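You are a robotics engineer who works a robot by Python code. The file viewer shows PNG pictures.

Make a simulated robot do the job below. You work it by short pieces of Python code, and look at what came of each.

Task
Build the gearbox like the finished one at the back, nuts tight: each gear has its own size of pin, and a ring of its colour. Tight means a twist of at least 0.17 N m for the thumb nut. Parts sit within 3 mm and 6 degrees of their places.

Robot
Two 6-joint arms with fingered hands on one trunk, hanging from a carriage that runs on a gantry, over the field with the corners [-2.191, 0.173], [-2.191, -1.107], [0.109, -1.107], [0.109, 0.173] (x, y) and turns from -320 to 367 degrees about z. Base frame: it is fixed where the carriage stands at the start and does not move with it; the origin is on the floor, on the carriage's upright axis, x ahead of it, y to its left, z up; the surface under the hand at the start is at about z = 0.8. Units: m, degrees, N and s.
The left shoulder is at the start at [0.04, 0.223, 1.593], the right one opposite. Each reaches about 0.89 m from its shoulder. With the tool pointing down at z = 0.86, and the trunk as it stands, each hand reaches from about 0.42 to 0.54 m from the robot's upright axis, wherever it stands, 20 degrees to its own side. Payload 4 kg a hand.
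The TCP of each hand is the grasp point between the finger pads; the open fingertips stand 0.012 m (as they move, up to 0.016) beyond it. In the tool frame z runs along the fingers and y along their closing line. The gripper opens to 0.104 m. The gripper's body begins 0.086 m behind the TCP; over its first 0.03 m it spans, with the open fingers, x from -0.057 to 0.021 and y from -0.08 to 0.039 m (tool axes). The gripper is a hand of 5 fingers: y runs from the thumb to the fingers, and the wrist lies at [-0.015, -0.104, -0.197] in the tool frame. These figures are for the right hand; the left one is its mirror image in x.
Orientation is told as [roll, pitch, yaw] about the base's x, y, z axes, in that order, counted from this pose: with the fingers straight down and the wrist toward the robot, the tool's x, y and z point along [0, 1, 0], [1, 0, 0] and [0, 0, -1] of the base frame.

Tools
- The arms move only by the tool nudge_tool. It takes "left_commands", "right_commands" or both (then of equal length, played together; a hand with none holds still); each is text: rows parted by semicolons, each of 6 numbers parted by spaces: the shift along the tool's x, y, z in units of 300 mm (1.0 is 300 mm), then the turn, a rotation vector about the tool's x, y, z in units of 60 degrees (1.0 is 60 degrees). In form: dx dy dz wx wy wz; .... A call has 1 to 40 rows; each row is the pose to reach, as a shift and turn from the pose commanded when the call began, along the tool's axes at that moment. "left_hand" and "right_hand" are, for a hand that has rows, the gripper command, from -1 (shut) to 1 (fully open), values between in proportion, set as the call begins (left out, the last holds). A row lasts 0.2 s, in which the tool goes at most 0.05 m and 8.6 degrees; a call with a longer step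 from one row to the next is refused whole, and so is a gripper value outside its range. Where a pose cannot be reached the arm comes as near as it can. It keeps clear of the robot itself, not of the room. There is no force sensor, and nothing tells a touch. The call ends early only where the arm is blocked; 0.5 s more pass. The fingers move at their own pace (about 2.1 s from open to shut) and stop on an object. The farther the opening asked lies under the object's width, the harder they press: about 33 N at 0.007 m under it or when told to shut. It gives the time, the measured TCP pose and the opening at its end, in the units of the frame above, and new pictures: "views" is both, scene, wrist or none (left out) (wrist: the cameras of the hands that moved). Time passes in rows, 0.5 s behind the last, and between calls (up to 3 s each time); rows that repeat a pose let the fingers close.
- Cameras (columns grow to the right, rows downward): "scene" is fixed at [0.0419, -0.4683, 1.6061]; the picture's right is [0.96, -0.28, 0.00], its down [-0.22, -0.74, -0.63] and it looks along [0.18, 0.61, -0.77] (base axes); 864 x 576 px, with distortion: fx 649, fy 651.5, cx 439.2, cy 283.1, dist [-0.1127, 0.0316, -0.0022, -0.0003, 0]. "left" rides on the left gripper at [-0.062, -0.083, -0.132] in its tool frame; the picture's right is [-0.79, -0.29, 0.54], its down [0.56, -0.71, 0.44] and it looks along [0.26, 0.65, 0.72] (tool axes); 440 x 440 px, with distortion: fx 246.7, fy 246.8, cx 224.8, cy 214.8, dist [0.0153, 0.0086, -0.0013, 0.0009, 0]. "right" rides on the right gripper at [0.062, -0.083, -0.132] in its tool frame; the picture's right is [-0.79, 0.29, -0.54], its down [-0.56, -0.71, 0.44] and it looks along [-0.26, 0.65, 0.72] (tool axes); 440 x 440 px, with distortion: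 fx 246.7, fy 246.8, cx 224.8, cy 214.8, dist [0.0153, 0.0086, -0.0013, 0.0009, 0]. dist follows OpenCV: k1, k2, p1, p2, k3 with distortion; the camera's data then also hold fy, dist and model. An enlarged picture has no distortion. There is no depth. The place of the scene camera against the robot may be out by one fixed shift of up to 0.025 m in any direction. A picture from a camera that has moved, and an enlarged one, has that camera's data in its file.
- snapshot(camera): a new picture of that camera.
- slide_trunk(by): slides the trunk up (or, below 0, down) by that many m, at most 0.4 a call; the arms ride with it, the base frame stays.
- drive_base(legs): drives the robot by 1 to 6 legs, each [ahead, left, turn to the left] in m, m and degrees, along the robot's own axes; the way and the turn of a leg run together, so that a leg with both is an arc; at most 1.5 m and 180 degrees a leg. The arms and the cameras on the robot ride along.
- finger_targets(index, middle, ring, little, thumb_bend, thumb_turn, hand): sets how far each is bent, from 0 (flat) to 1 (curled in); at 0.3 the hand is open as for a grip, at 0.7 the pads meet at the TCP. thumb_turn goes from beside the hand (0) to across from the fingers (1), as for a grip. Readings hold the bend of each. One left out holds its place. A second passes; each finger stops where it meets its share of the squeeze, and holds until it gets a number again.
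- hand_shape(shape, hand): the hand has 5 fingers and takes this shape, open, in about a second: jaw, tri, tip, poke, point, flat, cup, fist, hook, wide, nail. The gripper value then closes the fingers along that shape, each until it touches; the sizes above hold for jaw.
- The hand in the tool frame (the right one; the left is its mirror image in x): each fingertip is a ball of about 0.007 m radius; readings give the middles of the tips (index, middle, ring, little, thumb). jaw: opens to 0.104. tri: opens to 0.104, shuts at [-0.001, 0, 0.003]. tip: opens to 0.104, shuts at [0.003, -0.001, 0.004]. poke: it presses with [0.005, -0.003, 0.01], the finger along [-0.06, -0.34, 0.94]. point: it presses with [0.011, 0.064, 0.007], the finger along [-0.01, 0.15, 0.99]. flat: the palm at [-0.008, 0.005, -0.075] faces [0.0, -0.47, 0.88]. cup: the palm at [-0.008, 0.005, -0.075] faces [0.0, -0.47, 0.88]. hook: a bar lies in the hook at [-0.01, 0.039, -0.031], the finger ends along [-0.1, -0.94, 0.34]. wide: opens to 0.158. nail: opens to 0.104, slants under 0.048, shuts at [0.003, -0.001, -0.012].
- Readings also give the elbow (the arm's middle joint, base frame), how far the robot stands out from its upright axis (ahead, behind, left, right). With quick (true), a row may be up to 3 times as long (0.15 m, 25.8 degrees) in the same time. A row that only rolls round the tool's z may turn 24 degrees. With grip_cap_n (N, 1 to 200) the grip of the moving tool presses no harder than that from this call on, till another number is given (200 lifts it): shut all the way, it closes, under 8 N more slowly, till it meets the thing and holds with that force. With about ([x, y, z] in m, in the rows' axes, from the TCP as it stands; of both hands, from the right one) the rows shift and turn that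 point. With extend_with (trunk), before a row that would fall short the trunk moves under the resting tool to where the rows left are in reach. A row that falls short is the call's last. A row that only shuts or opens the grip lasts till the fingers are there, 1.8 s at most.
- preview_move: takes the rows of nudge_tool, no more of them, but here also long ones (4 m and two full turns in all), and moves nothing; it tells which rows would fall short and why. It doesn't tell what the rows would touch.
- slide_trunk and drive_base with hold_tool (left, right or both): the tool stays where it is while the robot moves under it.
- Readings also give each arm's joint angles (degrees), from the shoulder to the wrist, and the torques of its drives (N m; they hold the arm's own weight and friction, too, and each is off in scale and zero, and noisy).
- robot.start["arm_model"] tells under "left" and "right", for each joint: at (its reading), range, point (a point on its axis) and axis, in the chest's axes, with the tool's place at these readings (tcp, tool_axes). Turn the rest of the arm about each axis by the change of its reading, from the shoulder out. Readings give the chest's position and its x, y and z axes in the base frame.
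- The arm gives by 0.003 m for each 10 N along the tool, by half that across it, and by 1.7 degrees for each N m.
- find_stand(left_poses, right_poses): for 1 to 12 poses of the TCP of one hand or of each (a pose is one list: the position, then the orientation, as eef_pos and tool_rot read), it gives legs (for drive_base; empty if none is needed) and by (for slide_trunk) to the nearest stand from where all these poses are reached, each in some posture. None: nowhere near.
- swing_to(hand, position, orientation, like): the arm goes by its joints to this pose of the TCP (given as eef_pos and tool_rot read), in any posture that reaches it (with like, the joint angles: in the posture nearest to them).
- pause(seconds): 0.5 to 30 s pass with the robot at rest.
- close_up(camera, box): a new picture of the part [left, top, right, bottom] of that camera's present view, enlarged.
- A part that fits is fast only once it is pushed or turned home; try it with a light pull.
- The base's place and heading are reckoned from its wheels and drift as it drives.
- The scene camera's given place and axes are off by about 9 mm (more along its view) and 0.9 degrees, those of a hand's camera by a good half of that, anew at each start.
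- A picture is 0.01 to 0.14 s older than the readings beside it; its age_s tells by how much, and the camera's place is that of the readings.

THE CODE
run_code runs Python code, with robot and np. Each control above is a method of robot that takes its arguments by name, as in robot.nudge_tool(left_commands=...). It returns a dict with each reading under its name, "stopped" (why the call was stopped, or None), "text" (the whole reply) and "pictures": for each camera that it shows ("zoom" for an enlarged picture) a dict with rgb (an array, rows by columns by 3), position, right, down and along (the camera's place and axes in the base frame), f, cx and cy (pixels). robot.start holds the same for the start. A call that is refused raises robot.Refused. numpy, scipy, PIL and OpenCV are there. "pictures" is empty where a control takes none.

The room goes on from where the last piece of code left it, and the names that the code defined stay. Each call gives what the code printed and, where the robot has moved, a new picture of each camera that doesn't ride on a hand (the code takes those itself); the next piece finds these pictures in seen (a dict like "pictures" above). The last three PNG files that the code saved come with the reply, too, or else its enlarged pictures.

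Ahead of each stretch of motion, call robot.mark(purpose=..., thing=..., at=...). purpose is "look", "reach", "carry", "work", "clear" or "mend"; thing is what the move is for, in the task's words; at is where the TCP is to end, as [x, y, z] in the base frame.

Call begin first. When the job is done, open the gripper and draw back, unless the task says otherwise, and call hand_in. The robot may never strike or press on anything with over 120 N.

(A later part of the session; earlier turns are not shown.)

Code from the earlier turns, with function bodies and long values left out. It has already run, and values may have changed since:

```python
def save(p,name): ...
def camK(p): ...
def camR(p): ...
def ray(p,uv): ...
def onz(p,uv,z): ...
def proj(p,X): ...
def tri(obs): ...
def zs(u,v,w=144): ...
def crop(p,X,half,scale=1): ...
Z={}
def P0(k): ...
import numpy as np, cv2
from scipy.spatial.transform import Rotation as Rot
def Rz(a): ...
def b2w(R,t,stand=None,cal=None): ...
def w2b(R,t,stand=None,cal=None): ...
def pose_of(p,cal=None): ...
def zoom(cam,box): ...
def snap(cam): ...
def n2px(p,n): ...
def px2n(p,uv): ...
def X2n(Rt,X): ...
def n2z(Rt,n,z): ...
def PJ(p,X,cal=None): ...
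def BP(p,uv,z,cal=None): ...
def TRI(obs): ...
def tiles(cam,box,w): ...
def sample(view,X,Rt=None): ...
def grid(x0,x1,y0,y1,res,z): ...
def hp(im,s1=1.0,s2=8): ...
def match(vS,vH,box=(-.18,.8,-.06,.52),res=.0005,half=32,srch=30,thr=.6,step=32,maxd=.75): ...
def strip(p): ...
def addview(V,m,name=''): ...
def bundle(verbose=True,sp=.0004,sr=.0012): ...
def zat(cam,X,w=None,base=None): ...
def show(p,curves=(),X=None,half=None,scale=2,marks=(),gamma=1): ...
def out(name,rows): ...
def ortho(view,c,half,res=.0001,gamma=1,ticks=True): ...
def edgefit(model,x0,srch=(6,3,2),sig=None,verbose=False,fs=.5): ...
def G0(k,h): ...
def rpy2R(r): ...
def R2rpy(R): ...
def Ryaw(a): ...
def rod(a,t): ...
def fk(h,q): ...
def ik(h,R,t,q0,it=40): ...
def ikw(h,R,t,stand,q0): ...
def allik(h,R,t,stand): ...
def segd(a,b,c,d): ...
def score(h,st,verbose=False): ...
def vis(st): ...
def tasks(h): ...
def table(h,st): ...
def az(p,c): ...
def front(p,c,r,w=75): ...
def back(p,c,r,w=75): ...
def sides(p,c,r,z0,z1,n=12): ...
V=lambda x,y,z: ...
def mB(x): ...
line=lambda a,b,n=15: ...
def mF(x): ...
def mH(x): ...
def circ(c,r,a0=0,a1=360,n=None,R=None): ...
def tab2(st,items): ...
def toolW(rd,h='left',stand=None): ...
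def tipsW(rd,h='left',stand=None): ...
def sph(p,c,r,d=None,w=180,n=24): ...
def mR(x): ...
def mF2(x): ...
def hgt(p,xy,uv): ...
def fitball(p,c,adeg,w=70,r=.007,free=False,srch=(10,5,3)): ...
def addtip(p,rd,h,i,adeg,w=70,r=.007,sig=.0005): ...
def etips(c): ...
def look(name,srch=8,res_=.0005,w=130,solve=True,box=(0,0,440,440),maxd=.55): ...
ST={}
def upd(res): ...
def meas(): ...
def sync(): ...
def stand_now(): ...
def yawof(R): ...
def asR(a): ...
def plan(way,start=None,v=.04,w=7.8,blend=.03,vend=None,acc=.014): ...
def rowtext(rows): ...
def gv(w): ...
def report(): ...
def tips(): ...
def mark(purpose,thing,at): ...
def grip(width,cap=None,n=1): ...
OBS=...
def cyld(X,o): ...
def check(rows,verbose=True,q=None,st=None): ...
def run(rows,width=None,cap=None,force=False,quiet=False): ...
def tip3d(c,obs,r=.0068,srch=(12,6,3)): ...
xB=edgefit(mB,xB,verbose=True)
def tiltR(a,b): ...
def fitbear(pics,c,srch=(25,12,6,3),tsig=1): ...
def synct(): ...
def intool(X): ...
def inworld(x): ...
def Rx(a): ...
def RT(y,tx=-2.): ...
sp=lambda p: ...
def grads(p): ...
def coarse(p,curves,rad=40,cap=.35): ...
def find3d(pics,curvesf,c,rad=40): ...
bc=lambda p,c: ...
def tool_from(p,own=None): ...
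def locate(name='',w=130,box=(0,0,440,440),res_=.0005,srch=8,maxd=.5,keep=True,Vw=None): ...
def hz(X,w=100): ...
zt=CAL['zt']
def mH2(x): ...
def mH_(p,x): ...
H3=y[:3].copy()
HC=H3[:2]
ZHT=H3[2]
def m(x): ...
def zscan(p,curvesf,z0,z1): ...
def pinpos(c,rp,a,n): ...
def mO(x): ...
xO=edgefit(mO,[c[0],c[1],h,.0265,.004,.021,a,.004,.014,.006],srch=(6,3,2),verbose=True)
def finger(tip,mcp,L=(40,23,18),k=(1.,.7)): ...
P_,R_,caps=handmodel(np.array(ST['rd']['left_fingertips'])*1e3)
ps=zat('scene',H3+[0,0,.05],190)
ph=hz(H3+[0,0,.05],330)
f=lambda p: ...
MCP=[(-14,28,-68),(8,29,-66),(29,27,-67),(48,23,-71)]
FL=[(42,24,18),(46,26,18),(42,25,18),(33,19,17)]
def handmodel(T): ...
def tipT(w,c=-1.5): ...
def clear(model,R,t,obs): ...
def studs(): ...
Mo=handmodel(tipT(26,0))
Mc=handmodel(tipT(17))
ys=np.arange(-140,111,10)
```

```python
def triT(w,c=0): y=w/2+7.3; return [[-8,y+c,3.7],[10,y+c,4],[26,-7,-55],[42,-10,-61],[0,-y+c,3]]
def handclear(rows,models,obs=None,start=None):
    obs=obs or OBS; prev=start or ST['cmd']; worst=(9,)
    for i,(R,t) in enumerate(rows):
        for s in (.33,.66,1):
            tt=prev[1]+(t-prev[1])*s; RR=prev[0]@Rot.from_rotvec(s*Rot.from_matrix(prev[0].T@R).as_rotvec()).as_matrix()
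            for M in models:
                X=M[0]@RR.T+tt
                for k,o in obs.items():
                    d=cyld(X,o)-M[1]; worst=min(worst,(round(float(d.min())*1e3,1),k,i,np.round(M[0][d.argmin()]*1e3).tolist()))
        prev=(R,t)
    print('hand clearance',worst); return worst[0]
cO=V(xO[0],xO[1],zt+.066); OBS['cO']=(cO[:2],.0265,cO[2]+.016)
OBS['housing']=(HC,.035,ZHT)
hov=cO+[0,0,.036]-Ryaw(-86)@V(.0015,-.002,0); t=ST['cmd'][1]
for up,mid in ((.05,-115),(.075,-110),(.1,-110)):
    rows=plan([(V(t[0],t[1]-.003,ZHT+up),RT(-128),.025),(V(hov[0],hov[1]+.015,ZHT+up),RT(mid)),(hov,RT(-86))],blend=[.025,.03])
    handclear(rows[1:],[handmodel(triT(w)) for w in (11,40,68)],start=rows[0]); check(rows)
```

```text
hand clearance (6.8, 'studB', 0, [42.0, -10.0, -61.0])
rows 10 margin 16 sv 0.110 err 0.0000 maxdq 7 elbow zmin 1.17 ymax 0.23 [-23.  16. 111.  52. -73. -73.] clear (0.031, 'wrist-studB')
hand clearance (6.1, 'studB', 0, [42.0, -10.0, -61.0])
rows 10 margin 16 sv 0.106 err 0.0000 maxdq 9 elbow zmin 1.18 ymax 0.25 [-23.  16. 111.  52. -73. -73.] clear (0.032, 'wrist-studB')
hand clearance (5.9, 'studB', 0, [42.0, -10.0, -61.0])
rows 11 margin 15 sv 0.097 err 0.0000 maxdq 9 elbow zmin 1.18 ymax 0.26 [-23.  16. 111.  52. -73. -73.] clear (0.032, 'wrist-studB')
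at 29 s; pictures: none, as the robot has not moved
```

```python
rows=plan([(V(t[0],t[1]-.003,ZHT+.055),RT(-128),.025),(V(hov[0],hov[1]+.015,ZHT+.055),RT(-115)),(hov,RT(-86))],blend=[.025,.03])
mark('reach','output carrier',hov)
run(rows,width=.068); tips()
locate('L12'); ps=zat('scene',cO); ph=hz(cO,130)
pZ=Z['cO']
def mO2(x):
    c=x[:3]; a=x[3]; R_,th,rp,rr,hp_=x[4:]; L=[]
    for p in (pZ,ph):
        L+=[(p,back(p,c-[0,0,.0007],R_,60)),(p,front(p,c-[0,0,th-.0007],R_,50))]
        for q in pinpos(c,rp,a,4): L+=[(p,front(p,q,rr,70)),(p,back(p,q+[0,0,hp_-.001],rr-.0003,60))]
    return L
y=edgefit(mO2,np.r_[cO,xO[6],.0264,.005,.0205,.0038,.0156],srch=(6,3,2),verbose=True); print(y,y[2]-zt,np.degrees(y[3]))
P_,R_,caps=handmodel(np.array(ST['rd']['left_fingertips'])*1e3); pw=zat('scene',cO+[0,0,.07],190)
f=lambda p:[sph(p,inworld(c[0]/1e3),c[2]/1e3) for c in caps[:15]]+[sph(p,inworld(caps[i][1]/1e3),caps[i][3]/1e3) for i in (2,5,8,11,14)]
out('a.png',[[show(pw,f(pw),cO+[0,0,.06],240,1.8),show(ph,[i[1] for i in mO2(y) if i[0] is ph],scale=2)]])
```

```text
rows 10 margin 16 sv 0.110 err 0.0000 maxdq 7 elbow zmin 1.17 ymax 0.23 [-23.  16. 111.  52. -73. -73.] clear (0.032, 'wrist-studB')
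t=31.8 tcp [0.2763 0.0178 0.9019] rpy [  0.1   -2.1  -85.82] meas-cmd mm [ 1.2  2.6 -1.7] deg [-0.09 -0.11  0.18] w 0.0702
tips [[-9.0, 41.2, 4.5], [9.9, 40.5, 4.0], [25.8, -7.2, -55.0], [42.1, -10.2, -62.0], [-0.6, -41.3, 3.1]] bend [0.44, 0.44, 0.95, 0.96, 0.43, 0.99]
locate L12 258 med 0.032 sd 0.08 tcp [0.2767 0.0159 0.9037] [  0.14  -2.11 -85.97] true-read [ 0.65  0.46 -0.12] true-cmd [1.61 0.64 0.11] [-0.1  -0.15  0.04]
median res px 0.27
[ 0.2766  0.0177  0.868  -0.3168  0.0261  0.0078  0.0204  0.0038  0.0156] 0.06636763689707426 -18.152576254531816
at 32 s; pictures: scene, a.png
```

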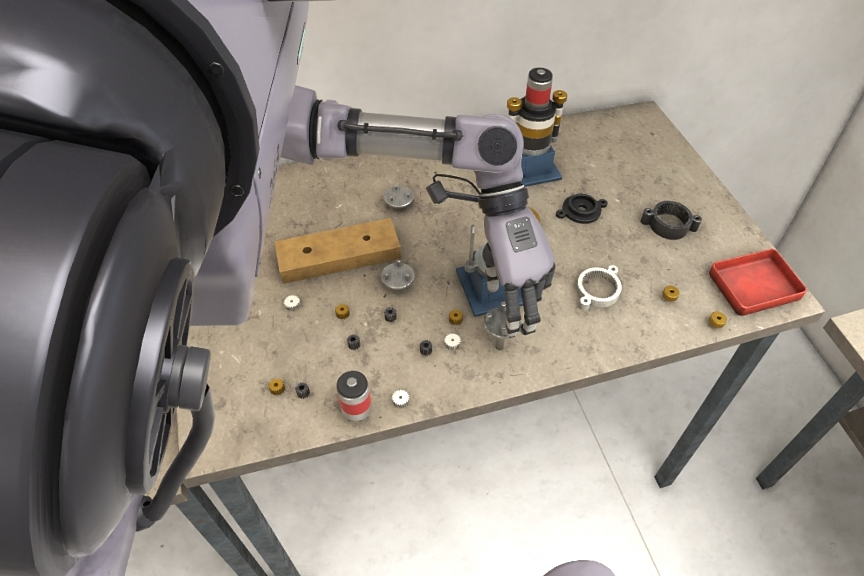

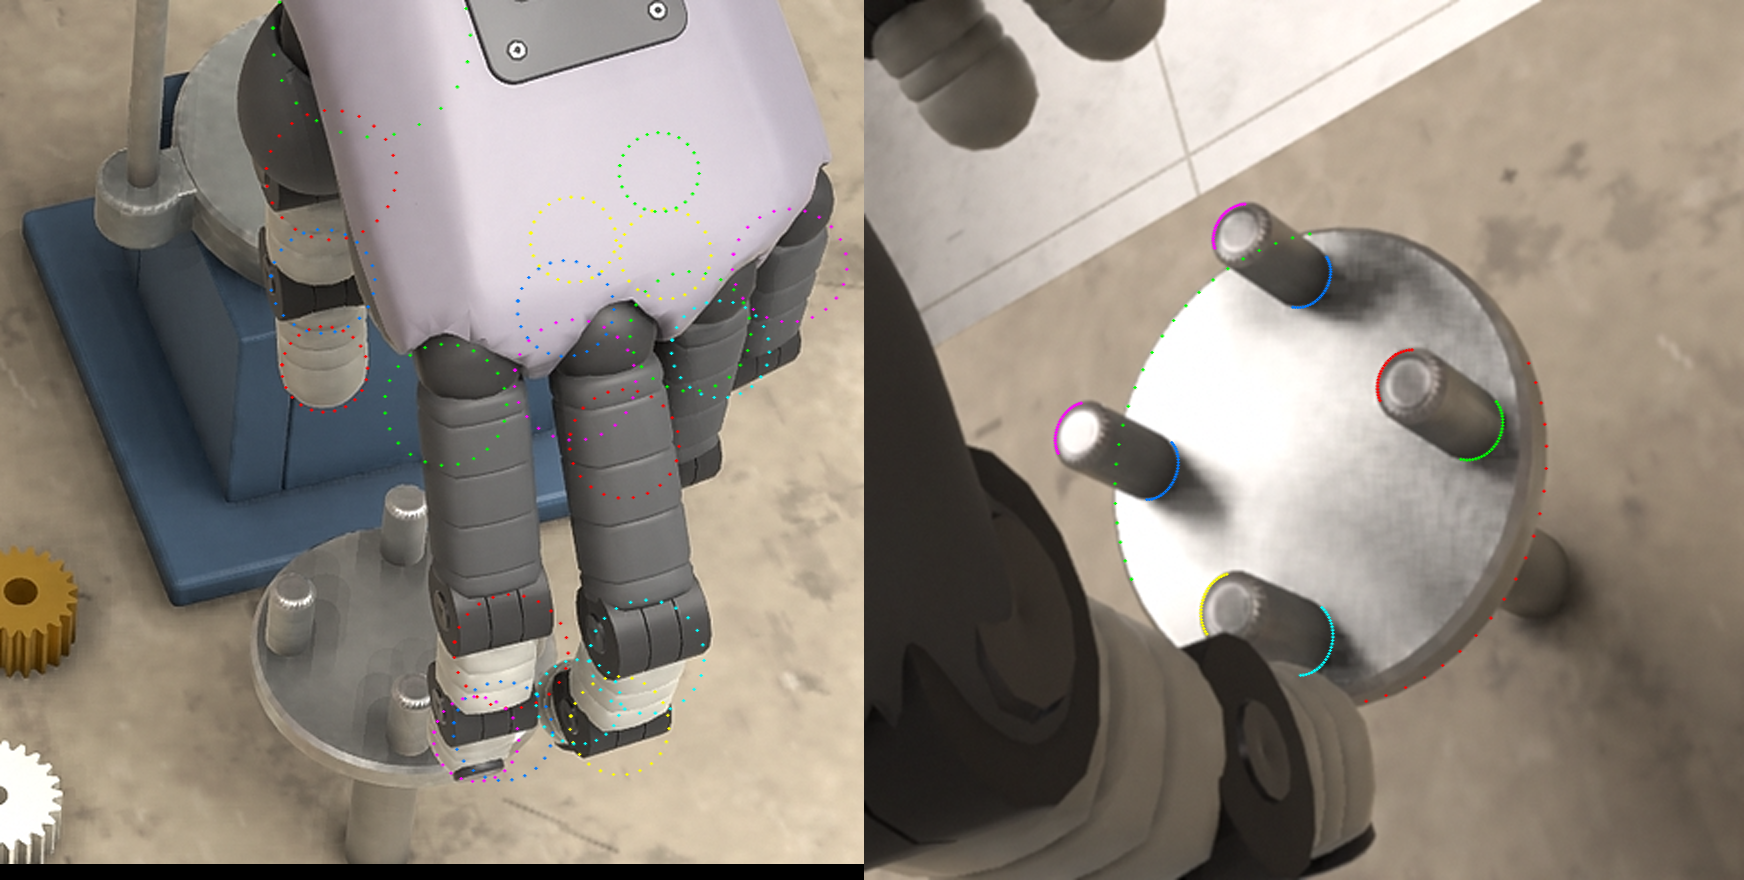

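```python
cO=y[:3].copy(); aO=y[3]; synct(); del OBS['cO']
Rg=RT(-86,-1); g=cO+[0,0,-.0007]-Ryaw(-86)@V(.001,-.0015,0)
mark('reach','output carrier',g)
rows=plan([(g+[0,0,.02],Rg,.012),(g,Rg,.01)],blend=.01); handclear(rows,[handmodel(triT(68))])
run(rows); grip(0,cap=10); tips()
locate('L13',keep=False); ps=zat('scene',cO-[0,0,.02]); ph=hz(cO,120)
def carr(p,c,R,a,n=4,rp=.0204,rr=.0038,hp_=.0156,R_=.0263,th=.0065,rim=True):
    A=lambda q:az(p,q); L=[]
    for q in pinpos(np.zeros(3),rp,a,n):
        q=c+R@q; L+=[circ(q,rr,A(q)-70,A(q)+70,R=R),circ(q+R@V(0,0,hp_-.001),rr-.0003,A(q)+120,A(q)+240,R=R)]
    if rim: L+=[circ(c-R@V(0,0,.0007),R_,A(c)+120,A(c)+240,R=R),circ(c-R@V(0,0,th-.0007),R_,A(c)-50,A(c)+50,R=R)]
    return L
def mO3(x):
    R=tiltR(x[4],x[5]); c=x[:3]; L=[(ph,q) for q in carr(ph,c,R,x[3])]+[(ps,q) for q in carr(ps,c,R,x[3])]
    f=c+R@V(0,0,-.0654); a=az(ps,f); L+=[(ps,circ(f,.0059,a-60,a+60,R=R))]
    return L
d=coarse(ph,carr(ph,cO,np.eye(3),aO),30); c=BP(ph,PJ(ph,cO)+d,cO[2])
y=edgefit(mO3,np.r_[c,aO,0,0],srch=(8,5,3,2),verbose=True); print(y[:3]-cO,np.degrees(y[3:]),intool(y[:3])*1e3)
out('a.png',[[show(ps,[i[1] for i in mO3(y) if i[0] is ps],cO-[0,0,.02],220,2),show(ph,[i[1] for i in mO3(y) if i[0] is ph],scale=2)]])
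```

```text
hand clearance (9,)
rows 4 margin 35 sv 0.115 err 0.0000 maxdq 2 elbow zmin 1.17 ymax 0.17 [-21.  13. 103.  50. -71. -78.] clear (0.03, 'wrist-studA')
t=33.1 tcp [0.2764 0.017  0.8663] rpy [  0.2   -1.   -86.12] meas-cmd mm [ 0.7  0.9 -1. ] deg [ 0.01 -0.2  -0.12] w 0.0702
rows 1 margin 36 sv 0.120 err 0.0000 maxdq 0 elbow zmin 1.17 ymax 0.16 [-21.  13. 103.  50. -71. -78.] clear (0.03, 'wrist-studA')
t=34.6 tcp [0.2764 0.0167 0.8666] rpy [  0.2   -1.   -86.12] meas-cmd mm [ 0.7  0.6 -0.7] deg [ 0.01 -0.2  -0.12] w 0.0465
tips [[-7.9, 26.8, 3.9], [9.9, 27.5, 3.6], [25.8, -7.2, -55.0], [42.1, -10.2, -62.0], [-0.5, -36.7, 3.0]] bend [0.55, 0.55, 0.95, 0.96, 0.49, 1.0]
locate L13 272 med 0.033 sd 0.07 tcp [0.2755 0.0166 0.8677] [  0.32  -1.   -86.03] true-read [-0.09 -0.51 -0.31] true-cmd [-0.25  0.46  0.37] [ 0.02 -0.32 -0.03]
median res px 0.25
[0.0002 0.0045 0.0003] [-19.2895  -3.3235   0.0365] [ 1.7503 -5.518  -0.7393]
at 35 s; pictures: scene, a.png
```

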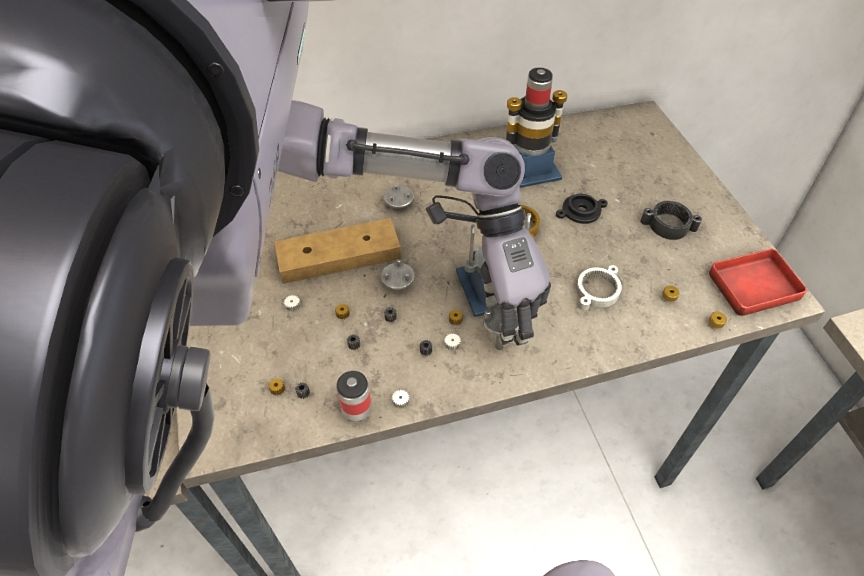

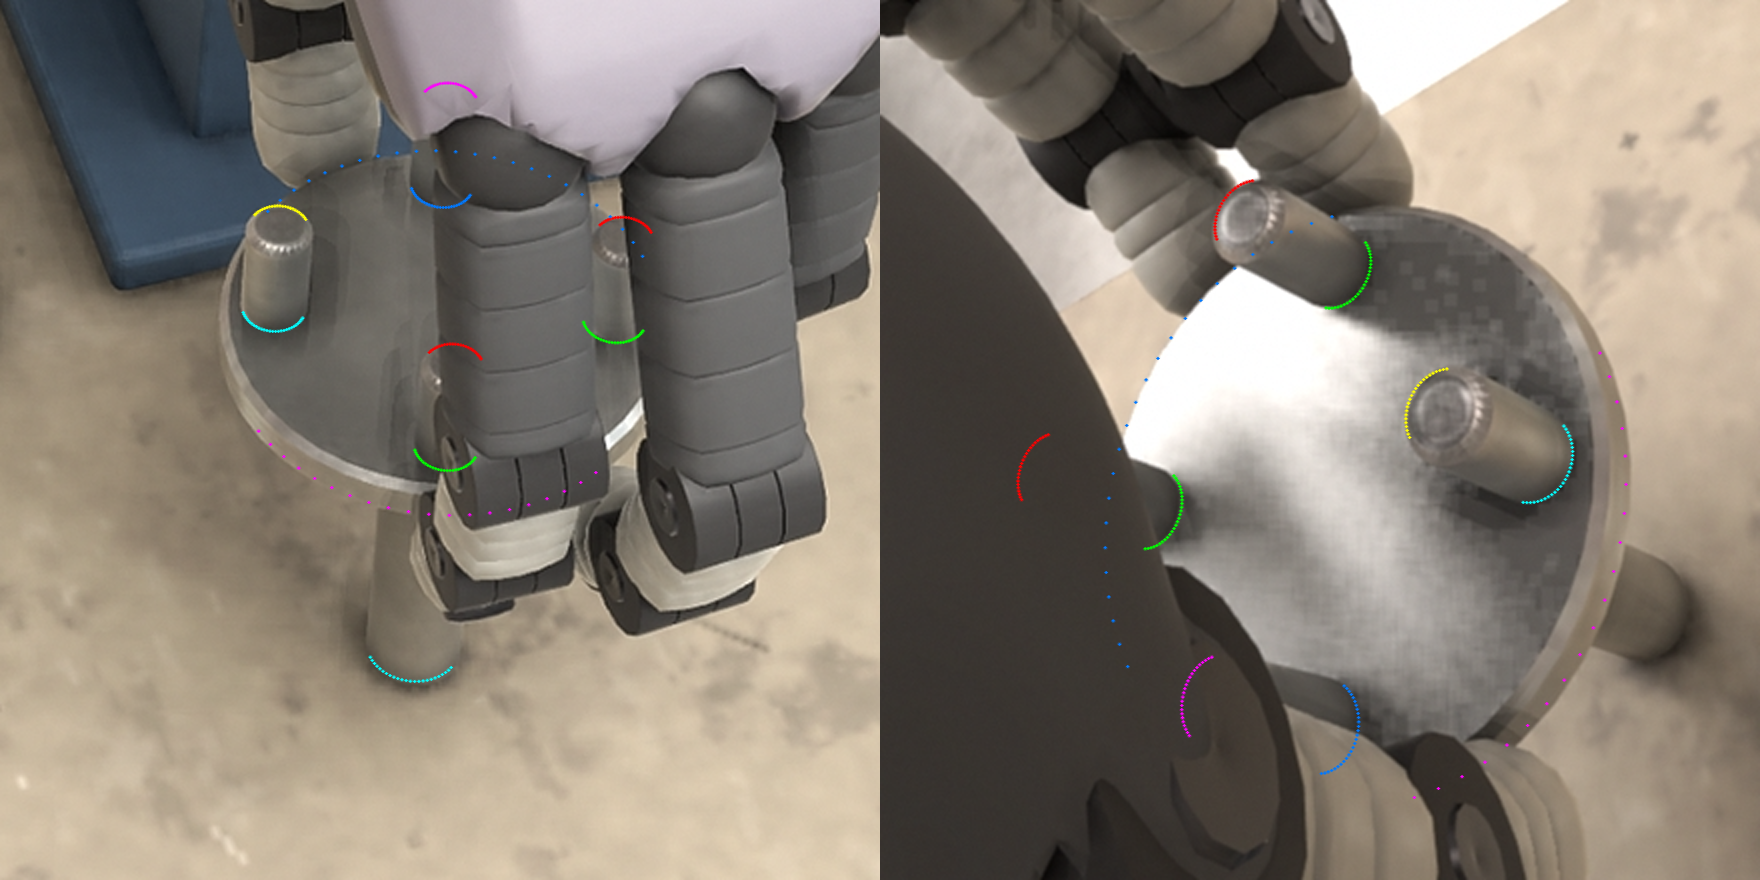

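```python
Rc=tiltR(y[4],y[5]); Rt,tt=ST['true']; RinT=Rt.T@Rc@Rz(y[3]); cinT=intool(y[:3]); synct()
def toolfor(c,ang): R=Rz(np.radians(ang))@RinT.T; return c-R@cinT,R
g,Rg=toolfor(y[:3]+[0,-.002,.022],np.degrees(y[3]))
mark('carry','output carrier',V(*HC,ZHT+.01))
run(plan([(g,Rg,.008)])); tips()
def fitcar():
    global ps,ph
    Rt,tt=ST['true']; c=inworld(cinT); Rw=Rt@RinT; a=np.arctan2(Rw[1,0],Rw[0,0]); rv=Rot.from_matrix(Rw@Rz(-a)).as_rotvec()
    ps=zat('scene',c-[0,0,.025]); ph=hz(c,120)
    c=BP(ph,PJ(ph,c)+coarse(ph,carr(ph,c,tiltR(*rv[:2]),a),20),c[2])
    y=edgefit(mO3,np.r_[c,a,rv[:2]],srch=(8,5,3,2),verbose=True); print(y[:3],np.degrees(y[3:]),intool(y[:3])*1e3)
    out('a.png',[[show(ps,[i[1] for i in mO3(y) if i[0] is ps],c-[0,0,.025],220,2),show(ph,[i[1] for i in mO3(y) if i[0] is ph],scale=2)]]); return y
locate('L14',keep=False); y=fitcar()
```

```text
rows 3 margin 34 sv 0.117 err 0.0000 maxdq 2 elbow zmin 1.17 ymax 0.16 [-22.  11. 109.  44. -75. -74.] clear (0.037, 'wrist-studA')
t=35.7 tcp [0.2751 0.0145 0.8894] rpy [  0.6    2.5  -85.92] meas-cmd mm [-0.4 -0.1  0.1] deg [ 0.19 -0.    0.1 ] w 0.0445
tips [[-7.2, 26.3, 3.4], [10.3, 26.1, 4.1], [26.9, -5.9, -64.3], [42.3, -9.4, -68.5], [-0.4, -35.7, 2.8]] bend [0.56, 0.55, 1.0, 1.0, 0.5, 1.0]
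locate L14 273 med 0.034 sd 0.07 tcp [0.2748 0.0142 0.8895] [  0.59   2.44 -85.95] true-read [-1.24 -0.31  1.12] true-cmd [-0.66 -0.41  0.19] [0.12 0.   0.08]
median res px 0.28
[0.2764 0.0192 0.8898] [-19.4369  -0.4007   2.6778] [ 1.9537 -4.9045 -0.101 ]
at 36 s; pictures: scene, a.png
```

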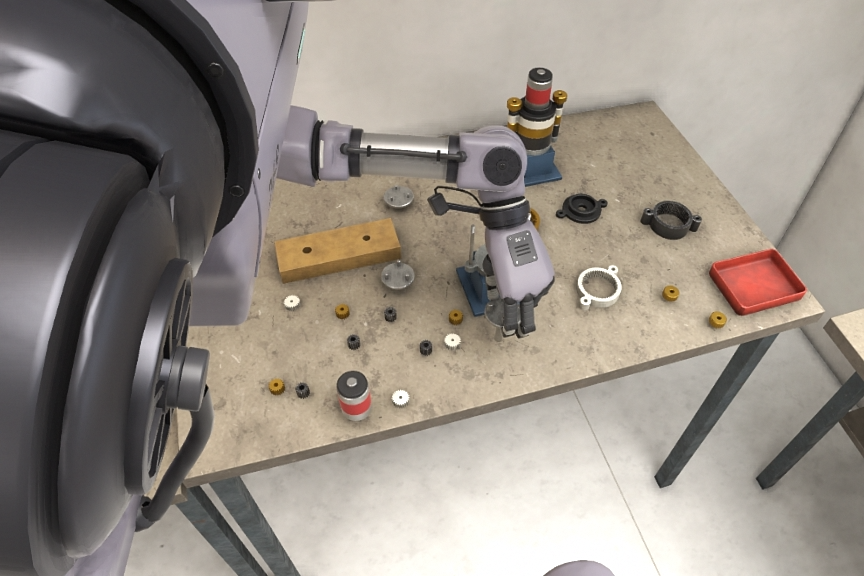

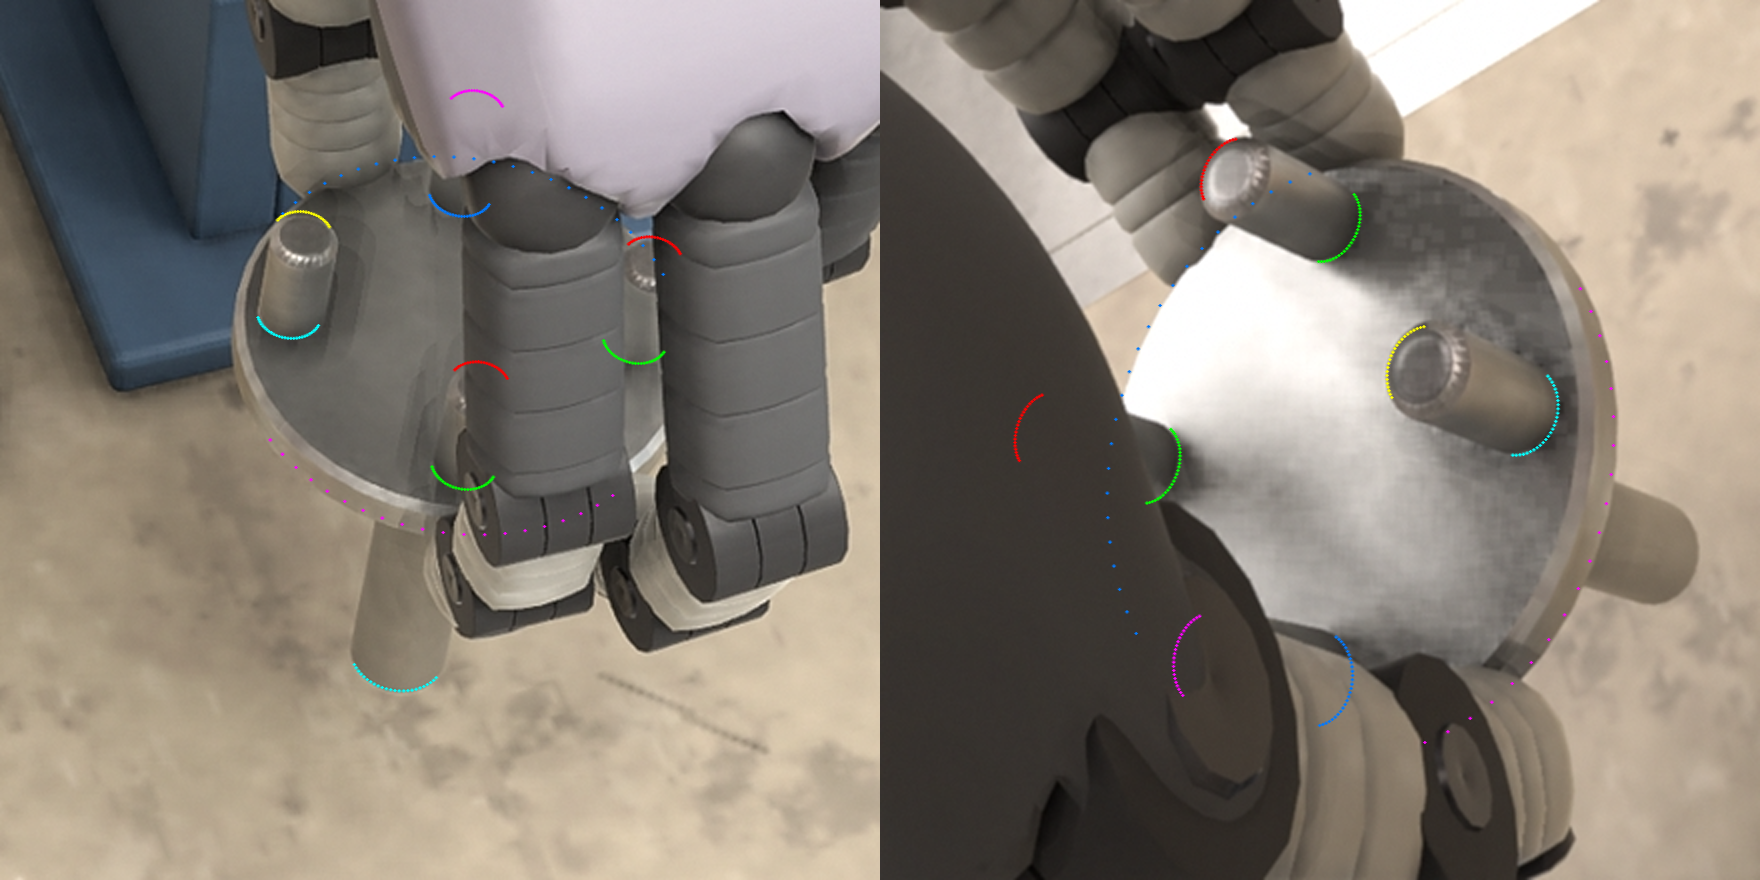

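```python
def setin(y):
    global RinT,cinT
    Rt,tt=ST['true']; RinT=Rt.T@tiltR(y[4],y[5])@Rz(y[3]); cinT=intool(y[:3])
setin(y); synct()
top=V(*HC,ZHT+.004+.0664)
w1=toolfor(V(y[0],y[1]+.012,top[2]+.028),-25); w2=toolfor(top+[0,0,.028],-60); w3=toolfor(top+[0,0,.008],-60)
rows=plan([(*w1,.025),(*w2,.025),(*w3,.01)],blend=[.035,.012])
for R,t in rows: print(np.round(t+R@(cinT+RinT@V(0,0,-.0664))-H3,3),np.round(R2rpy(R),1))
handclear(rows,[handmodel(np.array(ST['rd']['left_fingertips'])*1e3)]); check(rows)
```

```text
[-0.034 -0.111 -0.039] [  0.9   2.4 -86.6]
[-0.033 -0.108 -0.018] [  1.6   2.5 -88. ]
[-0.032 -0.104  0.006] [  2.4   2.5 -89.7]
[-0.029 -0.094  0.026] [  3.1   2.6 -93.4]
[-0.025 -0.081  0.032] [  3.2   2.6 -98. ]
[-0.021 -0.068  0.032] [   3.2    2.5 -102.6]
[-0.017 -0.054  0.032] [   3.1    2.5 -107.3]
[-0.013 -0.041  0.032] [   3.1    2.5 -111.9]
[-0.009 -0.028  0.032] [   3.2    2.5 -116.6]
[-0.005 -0.015  0.032] [   3.2    2.6 -121.2]
[-0.001 -0.002  0.03 ] [   3.3    2.6 -125.5]
[0.    0.    0.019] [   3.3    2.6 -126.4]
[0.    0.    0.012] [   3.3    2.6 -126.4]
hand clearance (9,)
rows 13 margin 21 sv 0.088 err 0.0000 maxdq 5 elbow zmin 1.17 ymax 0.28 [ -16.   36.  108.   69.  -93. -103.] clear (0.06, 'wrist-studA')
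at 36 s; pictures: none, as the robot has not moved
```

```python
run(rows); tips()
def mO3(x):
    R=tiltR(x[4],x[5]); c=x[:3]; L=[(ph,q) for q in carr(ph,c,R,x[3])]+[(ps,q) for q in carr(ps,c,R,x[3],rim=False)]
    f=c+R@V(0,0,-.0654); a=az(ps,f); L+=[(ps,circ(f,.0059,a-60,a+60,R=R))]
    for p,h in ((ps,.03),(ph,.012)):
        L+=[(p,(q-f*[1,1,0]-[0,0,0])@R.T+f) for q in sides(p,f,.006,.002,h)]
    return L
locate('L15'); y=fitcar()
f=y[:3]+tiltR(y[4],y[5])@V(0,0,-.0664); print('tip-H3',(f-H3)*1e3)
```

```text
rows 13 margin 21 sv 0.088 err 0.0000 maxdq 5 elbow zmin 1.17 ymax 0.28 [ -16.   36.  108.   69.  -93. -103.] clear (0.06, 'wrist-studA')
t=38.8 tcp [0.305  0.1292 0.9485] rpy [   3.1     2.8  -126.22] meas-cmd mm [ 1.7  0.9 -1.1] deg [0.24 0.06 0.18] w 0.0441
tips [[-7.2, 26.3, 3.4], [10.3, 26.1, 4.1], [27.0, -5.0, -66.1], [42.9, -6.8, -71.4], [-0.4, -35.7, 2.8]] bend [0.56, 0.55, 1.0, 1.0, 0.5, 1.0]
locate L15 672 med 0.032 sd 0.04 tcp [0.3043 0.1279 0.9492] [   3.25    2.78 -126.31] true-read [ 0.58 -0.64  0.47] true-cmd [ 1.03 -0.33 -0.35] [ 0.13 -0.05  0.08]
median res px 0.29
[0.3085 0.1305 0.9485] [-60.1697  -0.0444  -0.1888] [ 1.8146 -4.5063  1.0379]
tip-H3 [ 0.9773 -0.608  10.4962]
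at 39 s; pictures: scene, a.png
```

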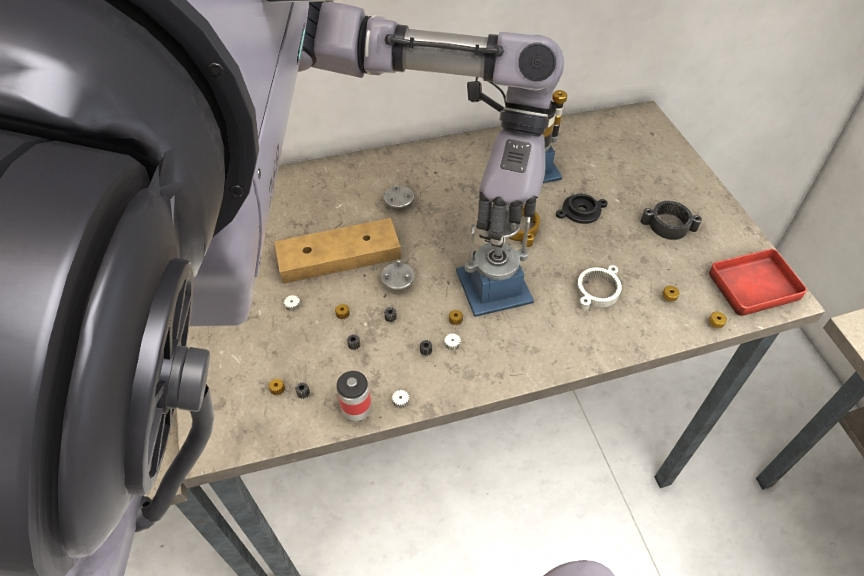

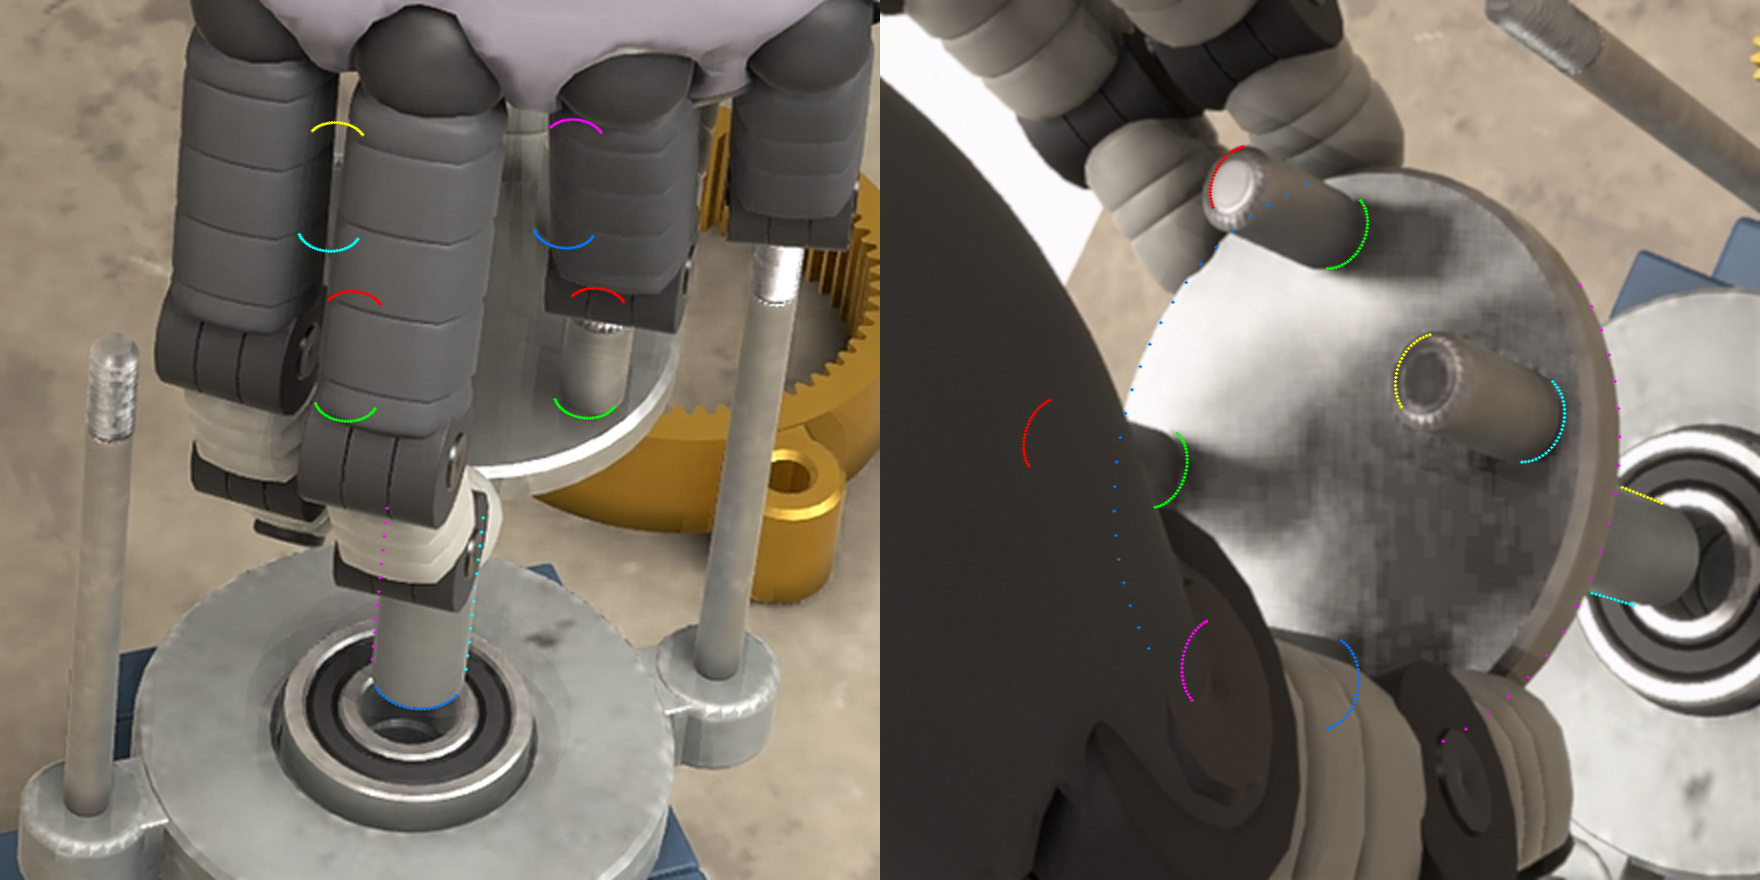

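```python
pt=hz(f,74)
def mT(x):
    f=x[:3]; L=[]
    for p,h in ((ps,.016),(pt,.01)):
        L+=[(p,front(p,f+[0,0,.001],.0059,65))]+[(p,q) for q in sides(p,f,.006,f[2]+.003,f[2]+h)]
    return L
f2=edgefit(mT,f,srch=(8,4,2),verbose=True); print((f2-H3)*1e3)
def mBr(x): return [(ps,circ(x,xB[3],170,370)),(ps,circ(x,xB[4],170,370)),(pt,front(pt,x,xB[3],100)),(pt,front(pt,x,xB[4],100))]
b=edgefit(mBr,H3+[0,0,.004],verbose=True); print('bearing',(b-H3)*1e3)
out('a.png',[[show(ps,[i[1] for i in mT(f2)+mBr(b) if i[0] is ps],f,100,3),show(pt,[i[1] for i in mT(f2)+mBr(b) if i[0] is pt],f,120,2.5)]])
```

```text
median res px 0.18
[ 0.8802 -0.6896 10.5513]
median res px 0.20
bearing [0.5564 0.2431 4.2175]
at 39 s; pictures: a.png
```

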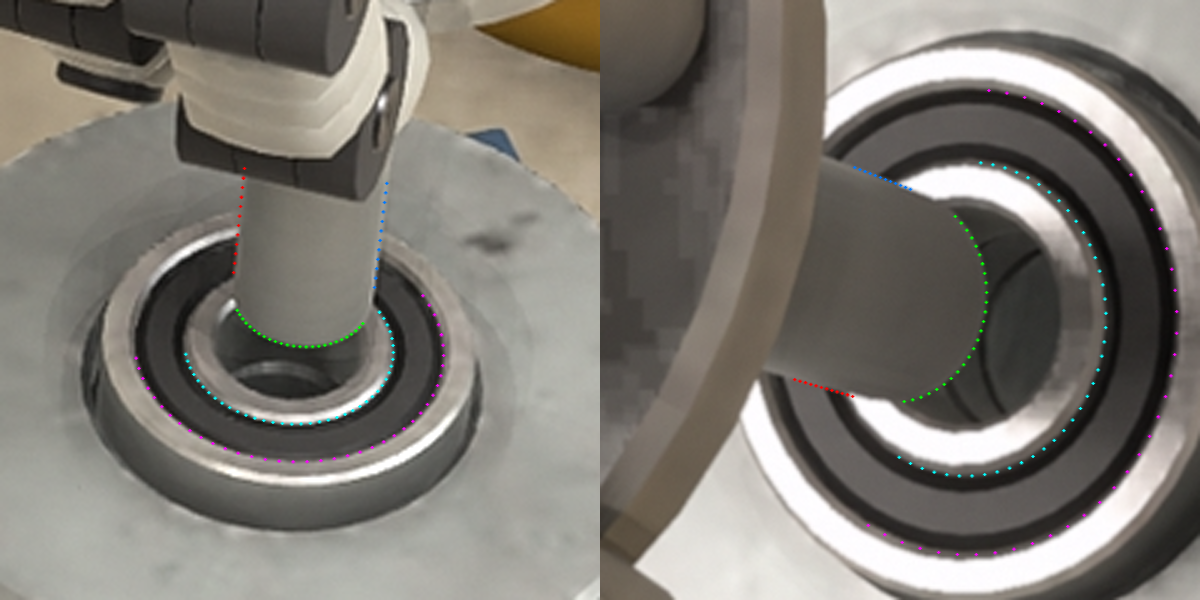

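```python
synct(); R,t=ST['cmd']; d=V(-.0004,.0008,0)
mark('carry','output carrier',t+d-[0,0,.065])
run(plan([(t+d-[0,0,.003],R,.004),(t+d-[0,0,.0125],R,.003)],blend=.002)); tips()
setin_prev=cinT.copy(); locate('L16',keep=False); y=fitcar()
f=y[:3]+tiltR(y[4],y[5])@V(0,0,-.0664); print('tip-H3',(f-H3)*1e3)
```

```text
rows 4 margin 22 sv 0.100 err 0.0000 maxdq 1 elbow zmin 1.21 ymax 0.26 [ -15.   34.  105.   67.  -93. -105.] clear (0.079, 'wrist-studB')
t=39.9 tcp [0.3037 0.1312 0.9349] rpy [   3.1     2.8  -126.22] meas-cmd mm [-0.2  2.4 -1.8] deg [0.11 0.11 0.1 ] w 0.0443
tips [[-7.2, 26.3, 3.4], [10.3, 26.1, 4.1], [27.0, -5.0, -66.1], [42.9, -6.8, -71.4], [-0.4, -35.7, 2.8]] bend [0.56, 0.55, 1.0, 1.0, 0.5, 1.0]
locate L16 669 med 0.033 sd 0.03 tcp [0.3036 0.129  0.9369] [   3.19    2.81 -126.29] true-read [-0.07 -0.94 -0.56] true-cmd [-0.33  0.3   0.18] [0.06 0.03 0.03]
median res px 0.34
[0.3078 0.1318 0.9361] [-59.9736   0.8664  -0.4185] [ 1.6917 -4.7101  1.0932]
tip-H3 [ 0.5333  1.785  -1.8675]
at 40 s; pictures: scene, a.png
```

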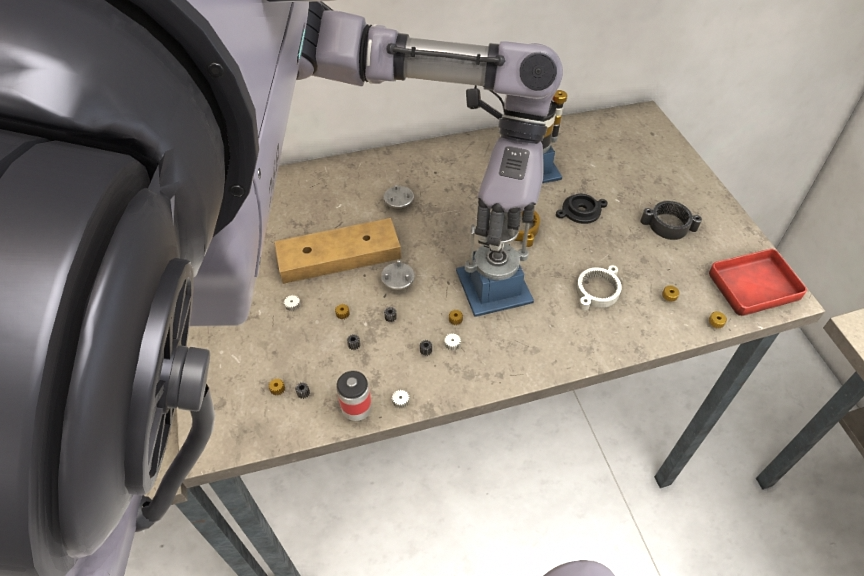

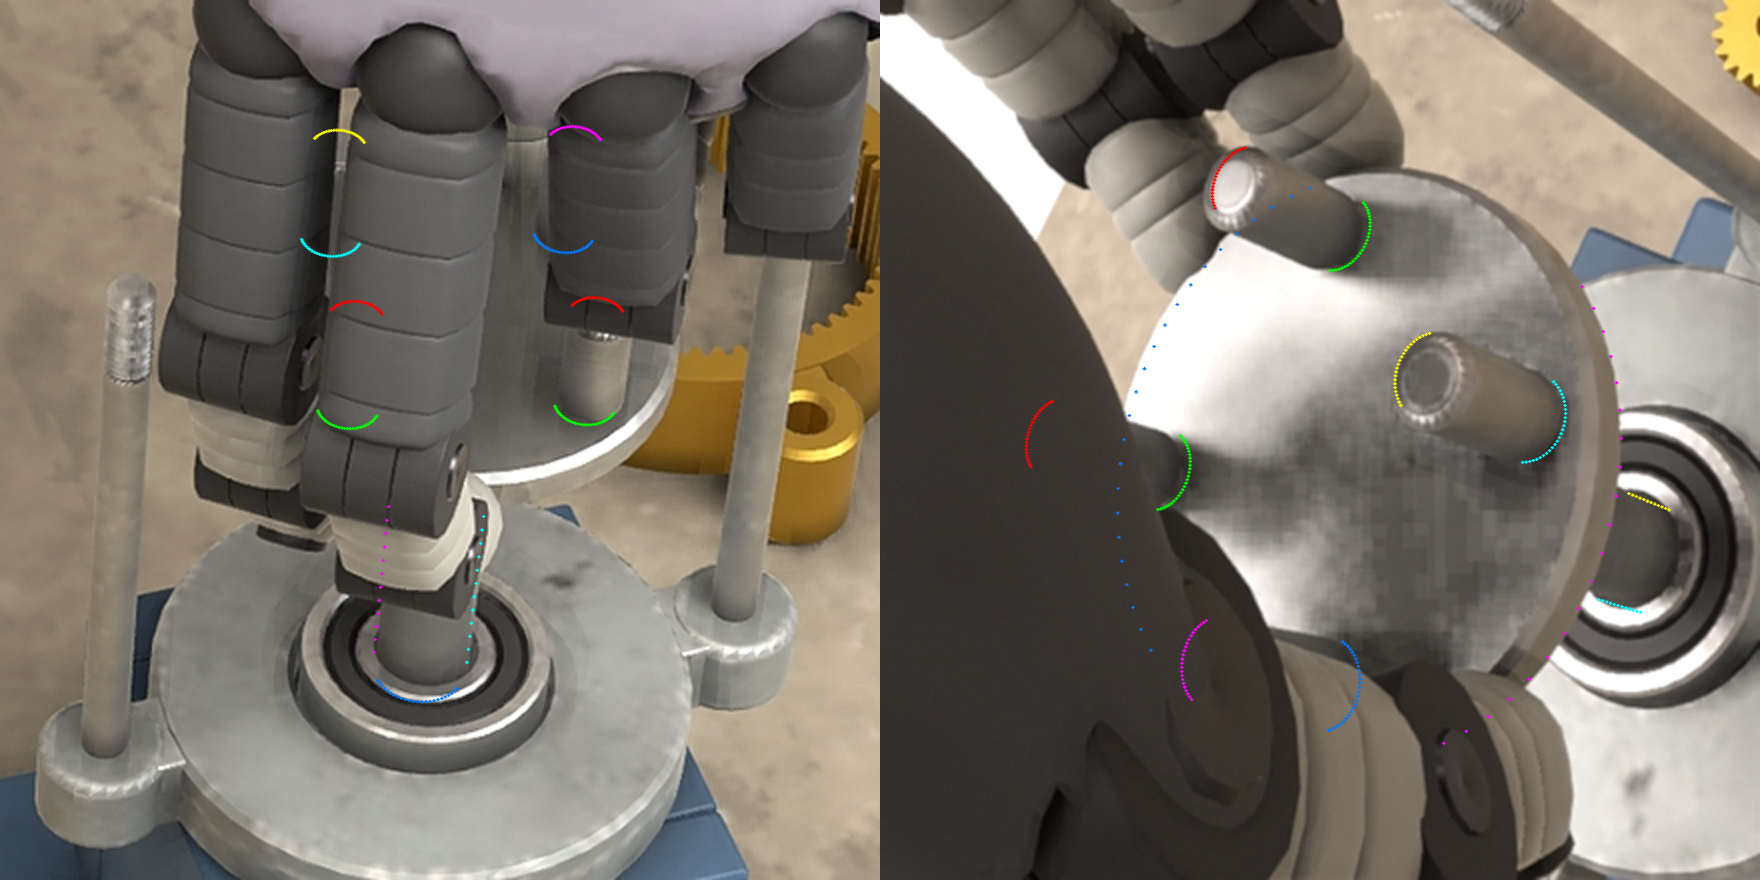

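```python
synct(); R,t=ST['cmd']; g=t+[.0002,-.0003,-.0525]
rows=plan([(g,R,.012)]); handclear(rows,[handmodel(np.array(ST['rd']['left_fingertips'])*1e3),handmodel(triT(60))],{k:OBS[k] for k in ('studA','studB')})
run(rows); tips()
locate('L17',keep=False)
def mO3(x):
    R=tiltR(x[4],x[5]); c=x[:3]; return [(ph,q) for q in carr(ph,c,R,x[3])]+[(ps,q) for q in carr(ps,c,R,x[3],rim=False)[:2]]
y=fitcar(); print((y[:3]-H3)*1e3)
```

```text
hand clearance (3.0, 'studA', 4, [-13.0, 21.0, -78.0])
rows 5 margin 22 sv 0.106 err 0.0000 maxdq 3 elbow zmin 1.19 ymax 0.25 [ -12.   27.   94.   60.  -92. -113.] clear (0.029, 'wrist-studB')
t=41.6 tcp [0.304  0.1302 0.8845] rpy [   3.2     2.7  -126.12] meas-cmd mm [0.2 1.4 0.1] deg [-0.09  0.05  0.17] w 0.0443
tips [[-7.2, 26.3, 3.4], [10.3, 26.1, 4.1], [27.0, -5.0, -66.1], [42.9, -6.8, -71.4], [1.0, -35.3, 3.1]] bend [0.56, 0.56, 1.0, 1.0, 0.5, 1.0]
locate L17 532 med 0.031 sd 0.03 tcp [0.3034 0.1288 0.8845] [   3.28    2.63 -126.24] true-read [ 0.86 -1.06  0.04] true-cmd [-0.4   0.09  0.12] [-0.19  0.03  0.05]
median res px 0.19
[0.3084 0.132  0.8831] [-60.4424   0.1599   0.4451] [ 2.135  -5.4469  1.7548]
[ 0.6842  0.9071 11.5273]
at 42 s; pictures: scene, a.png
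```

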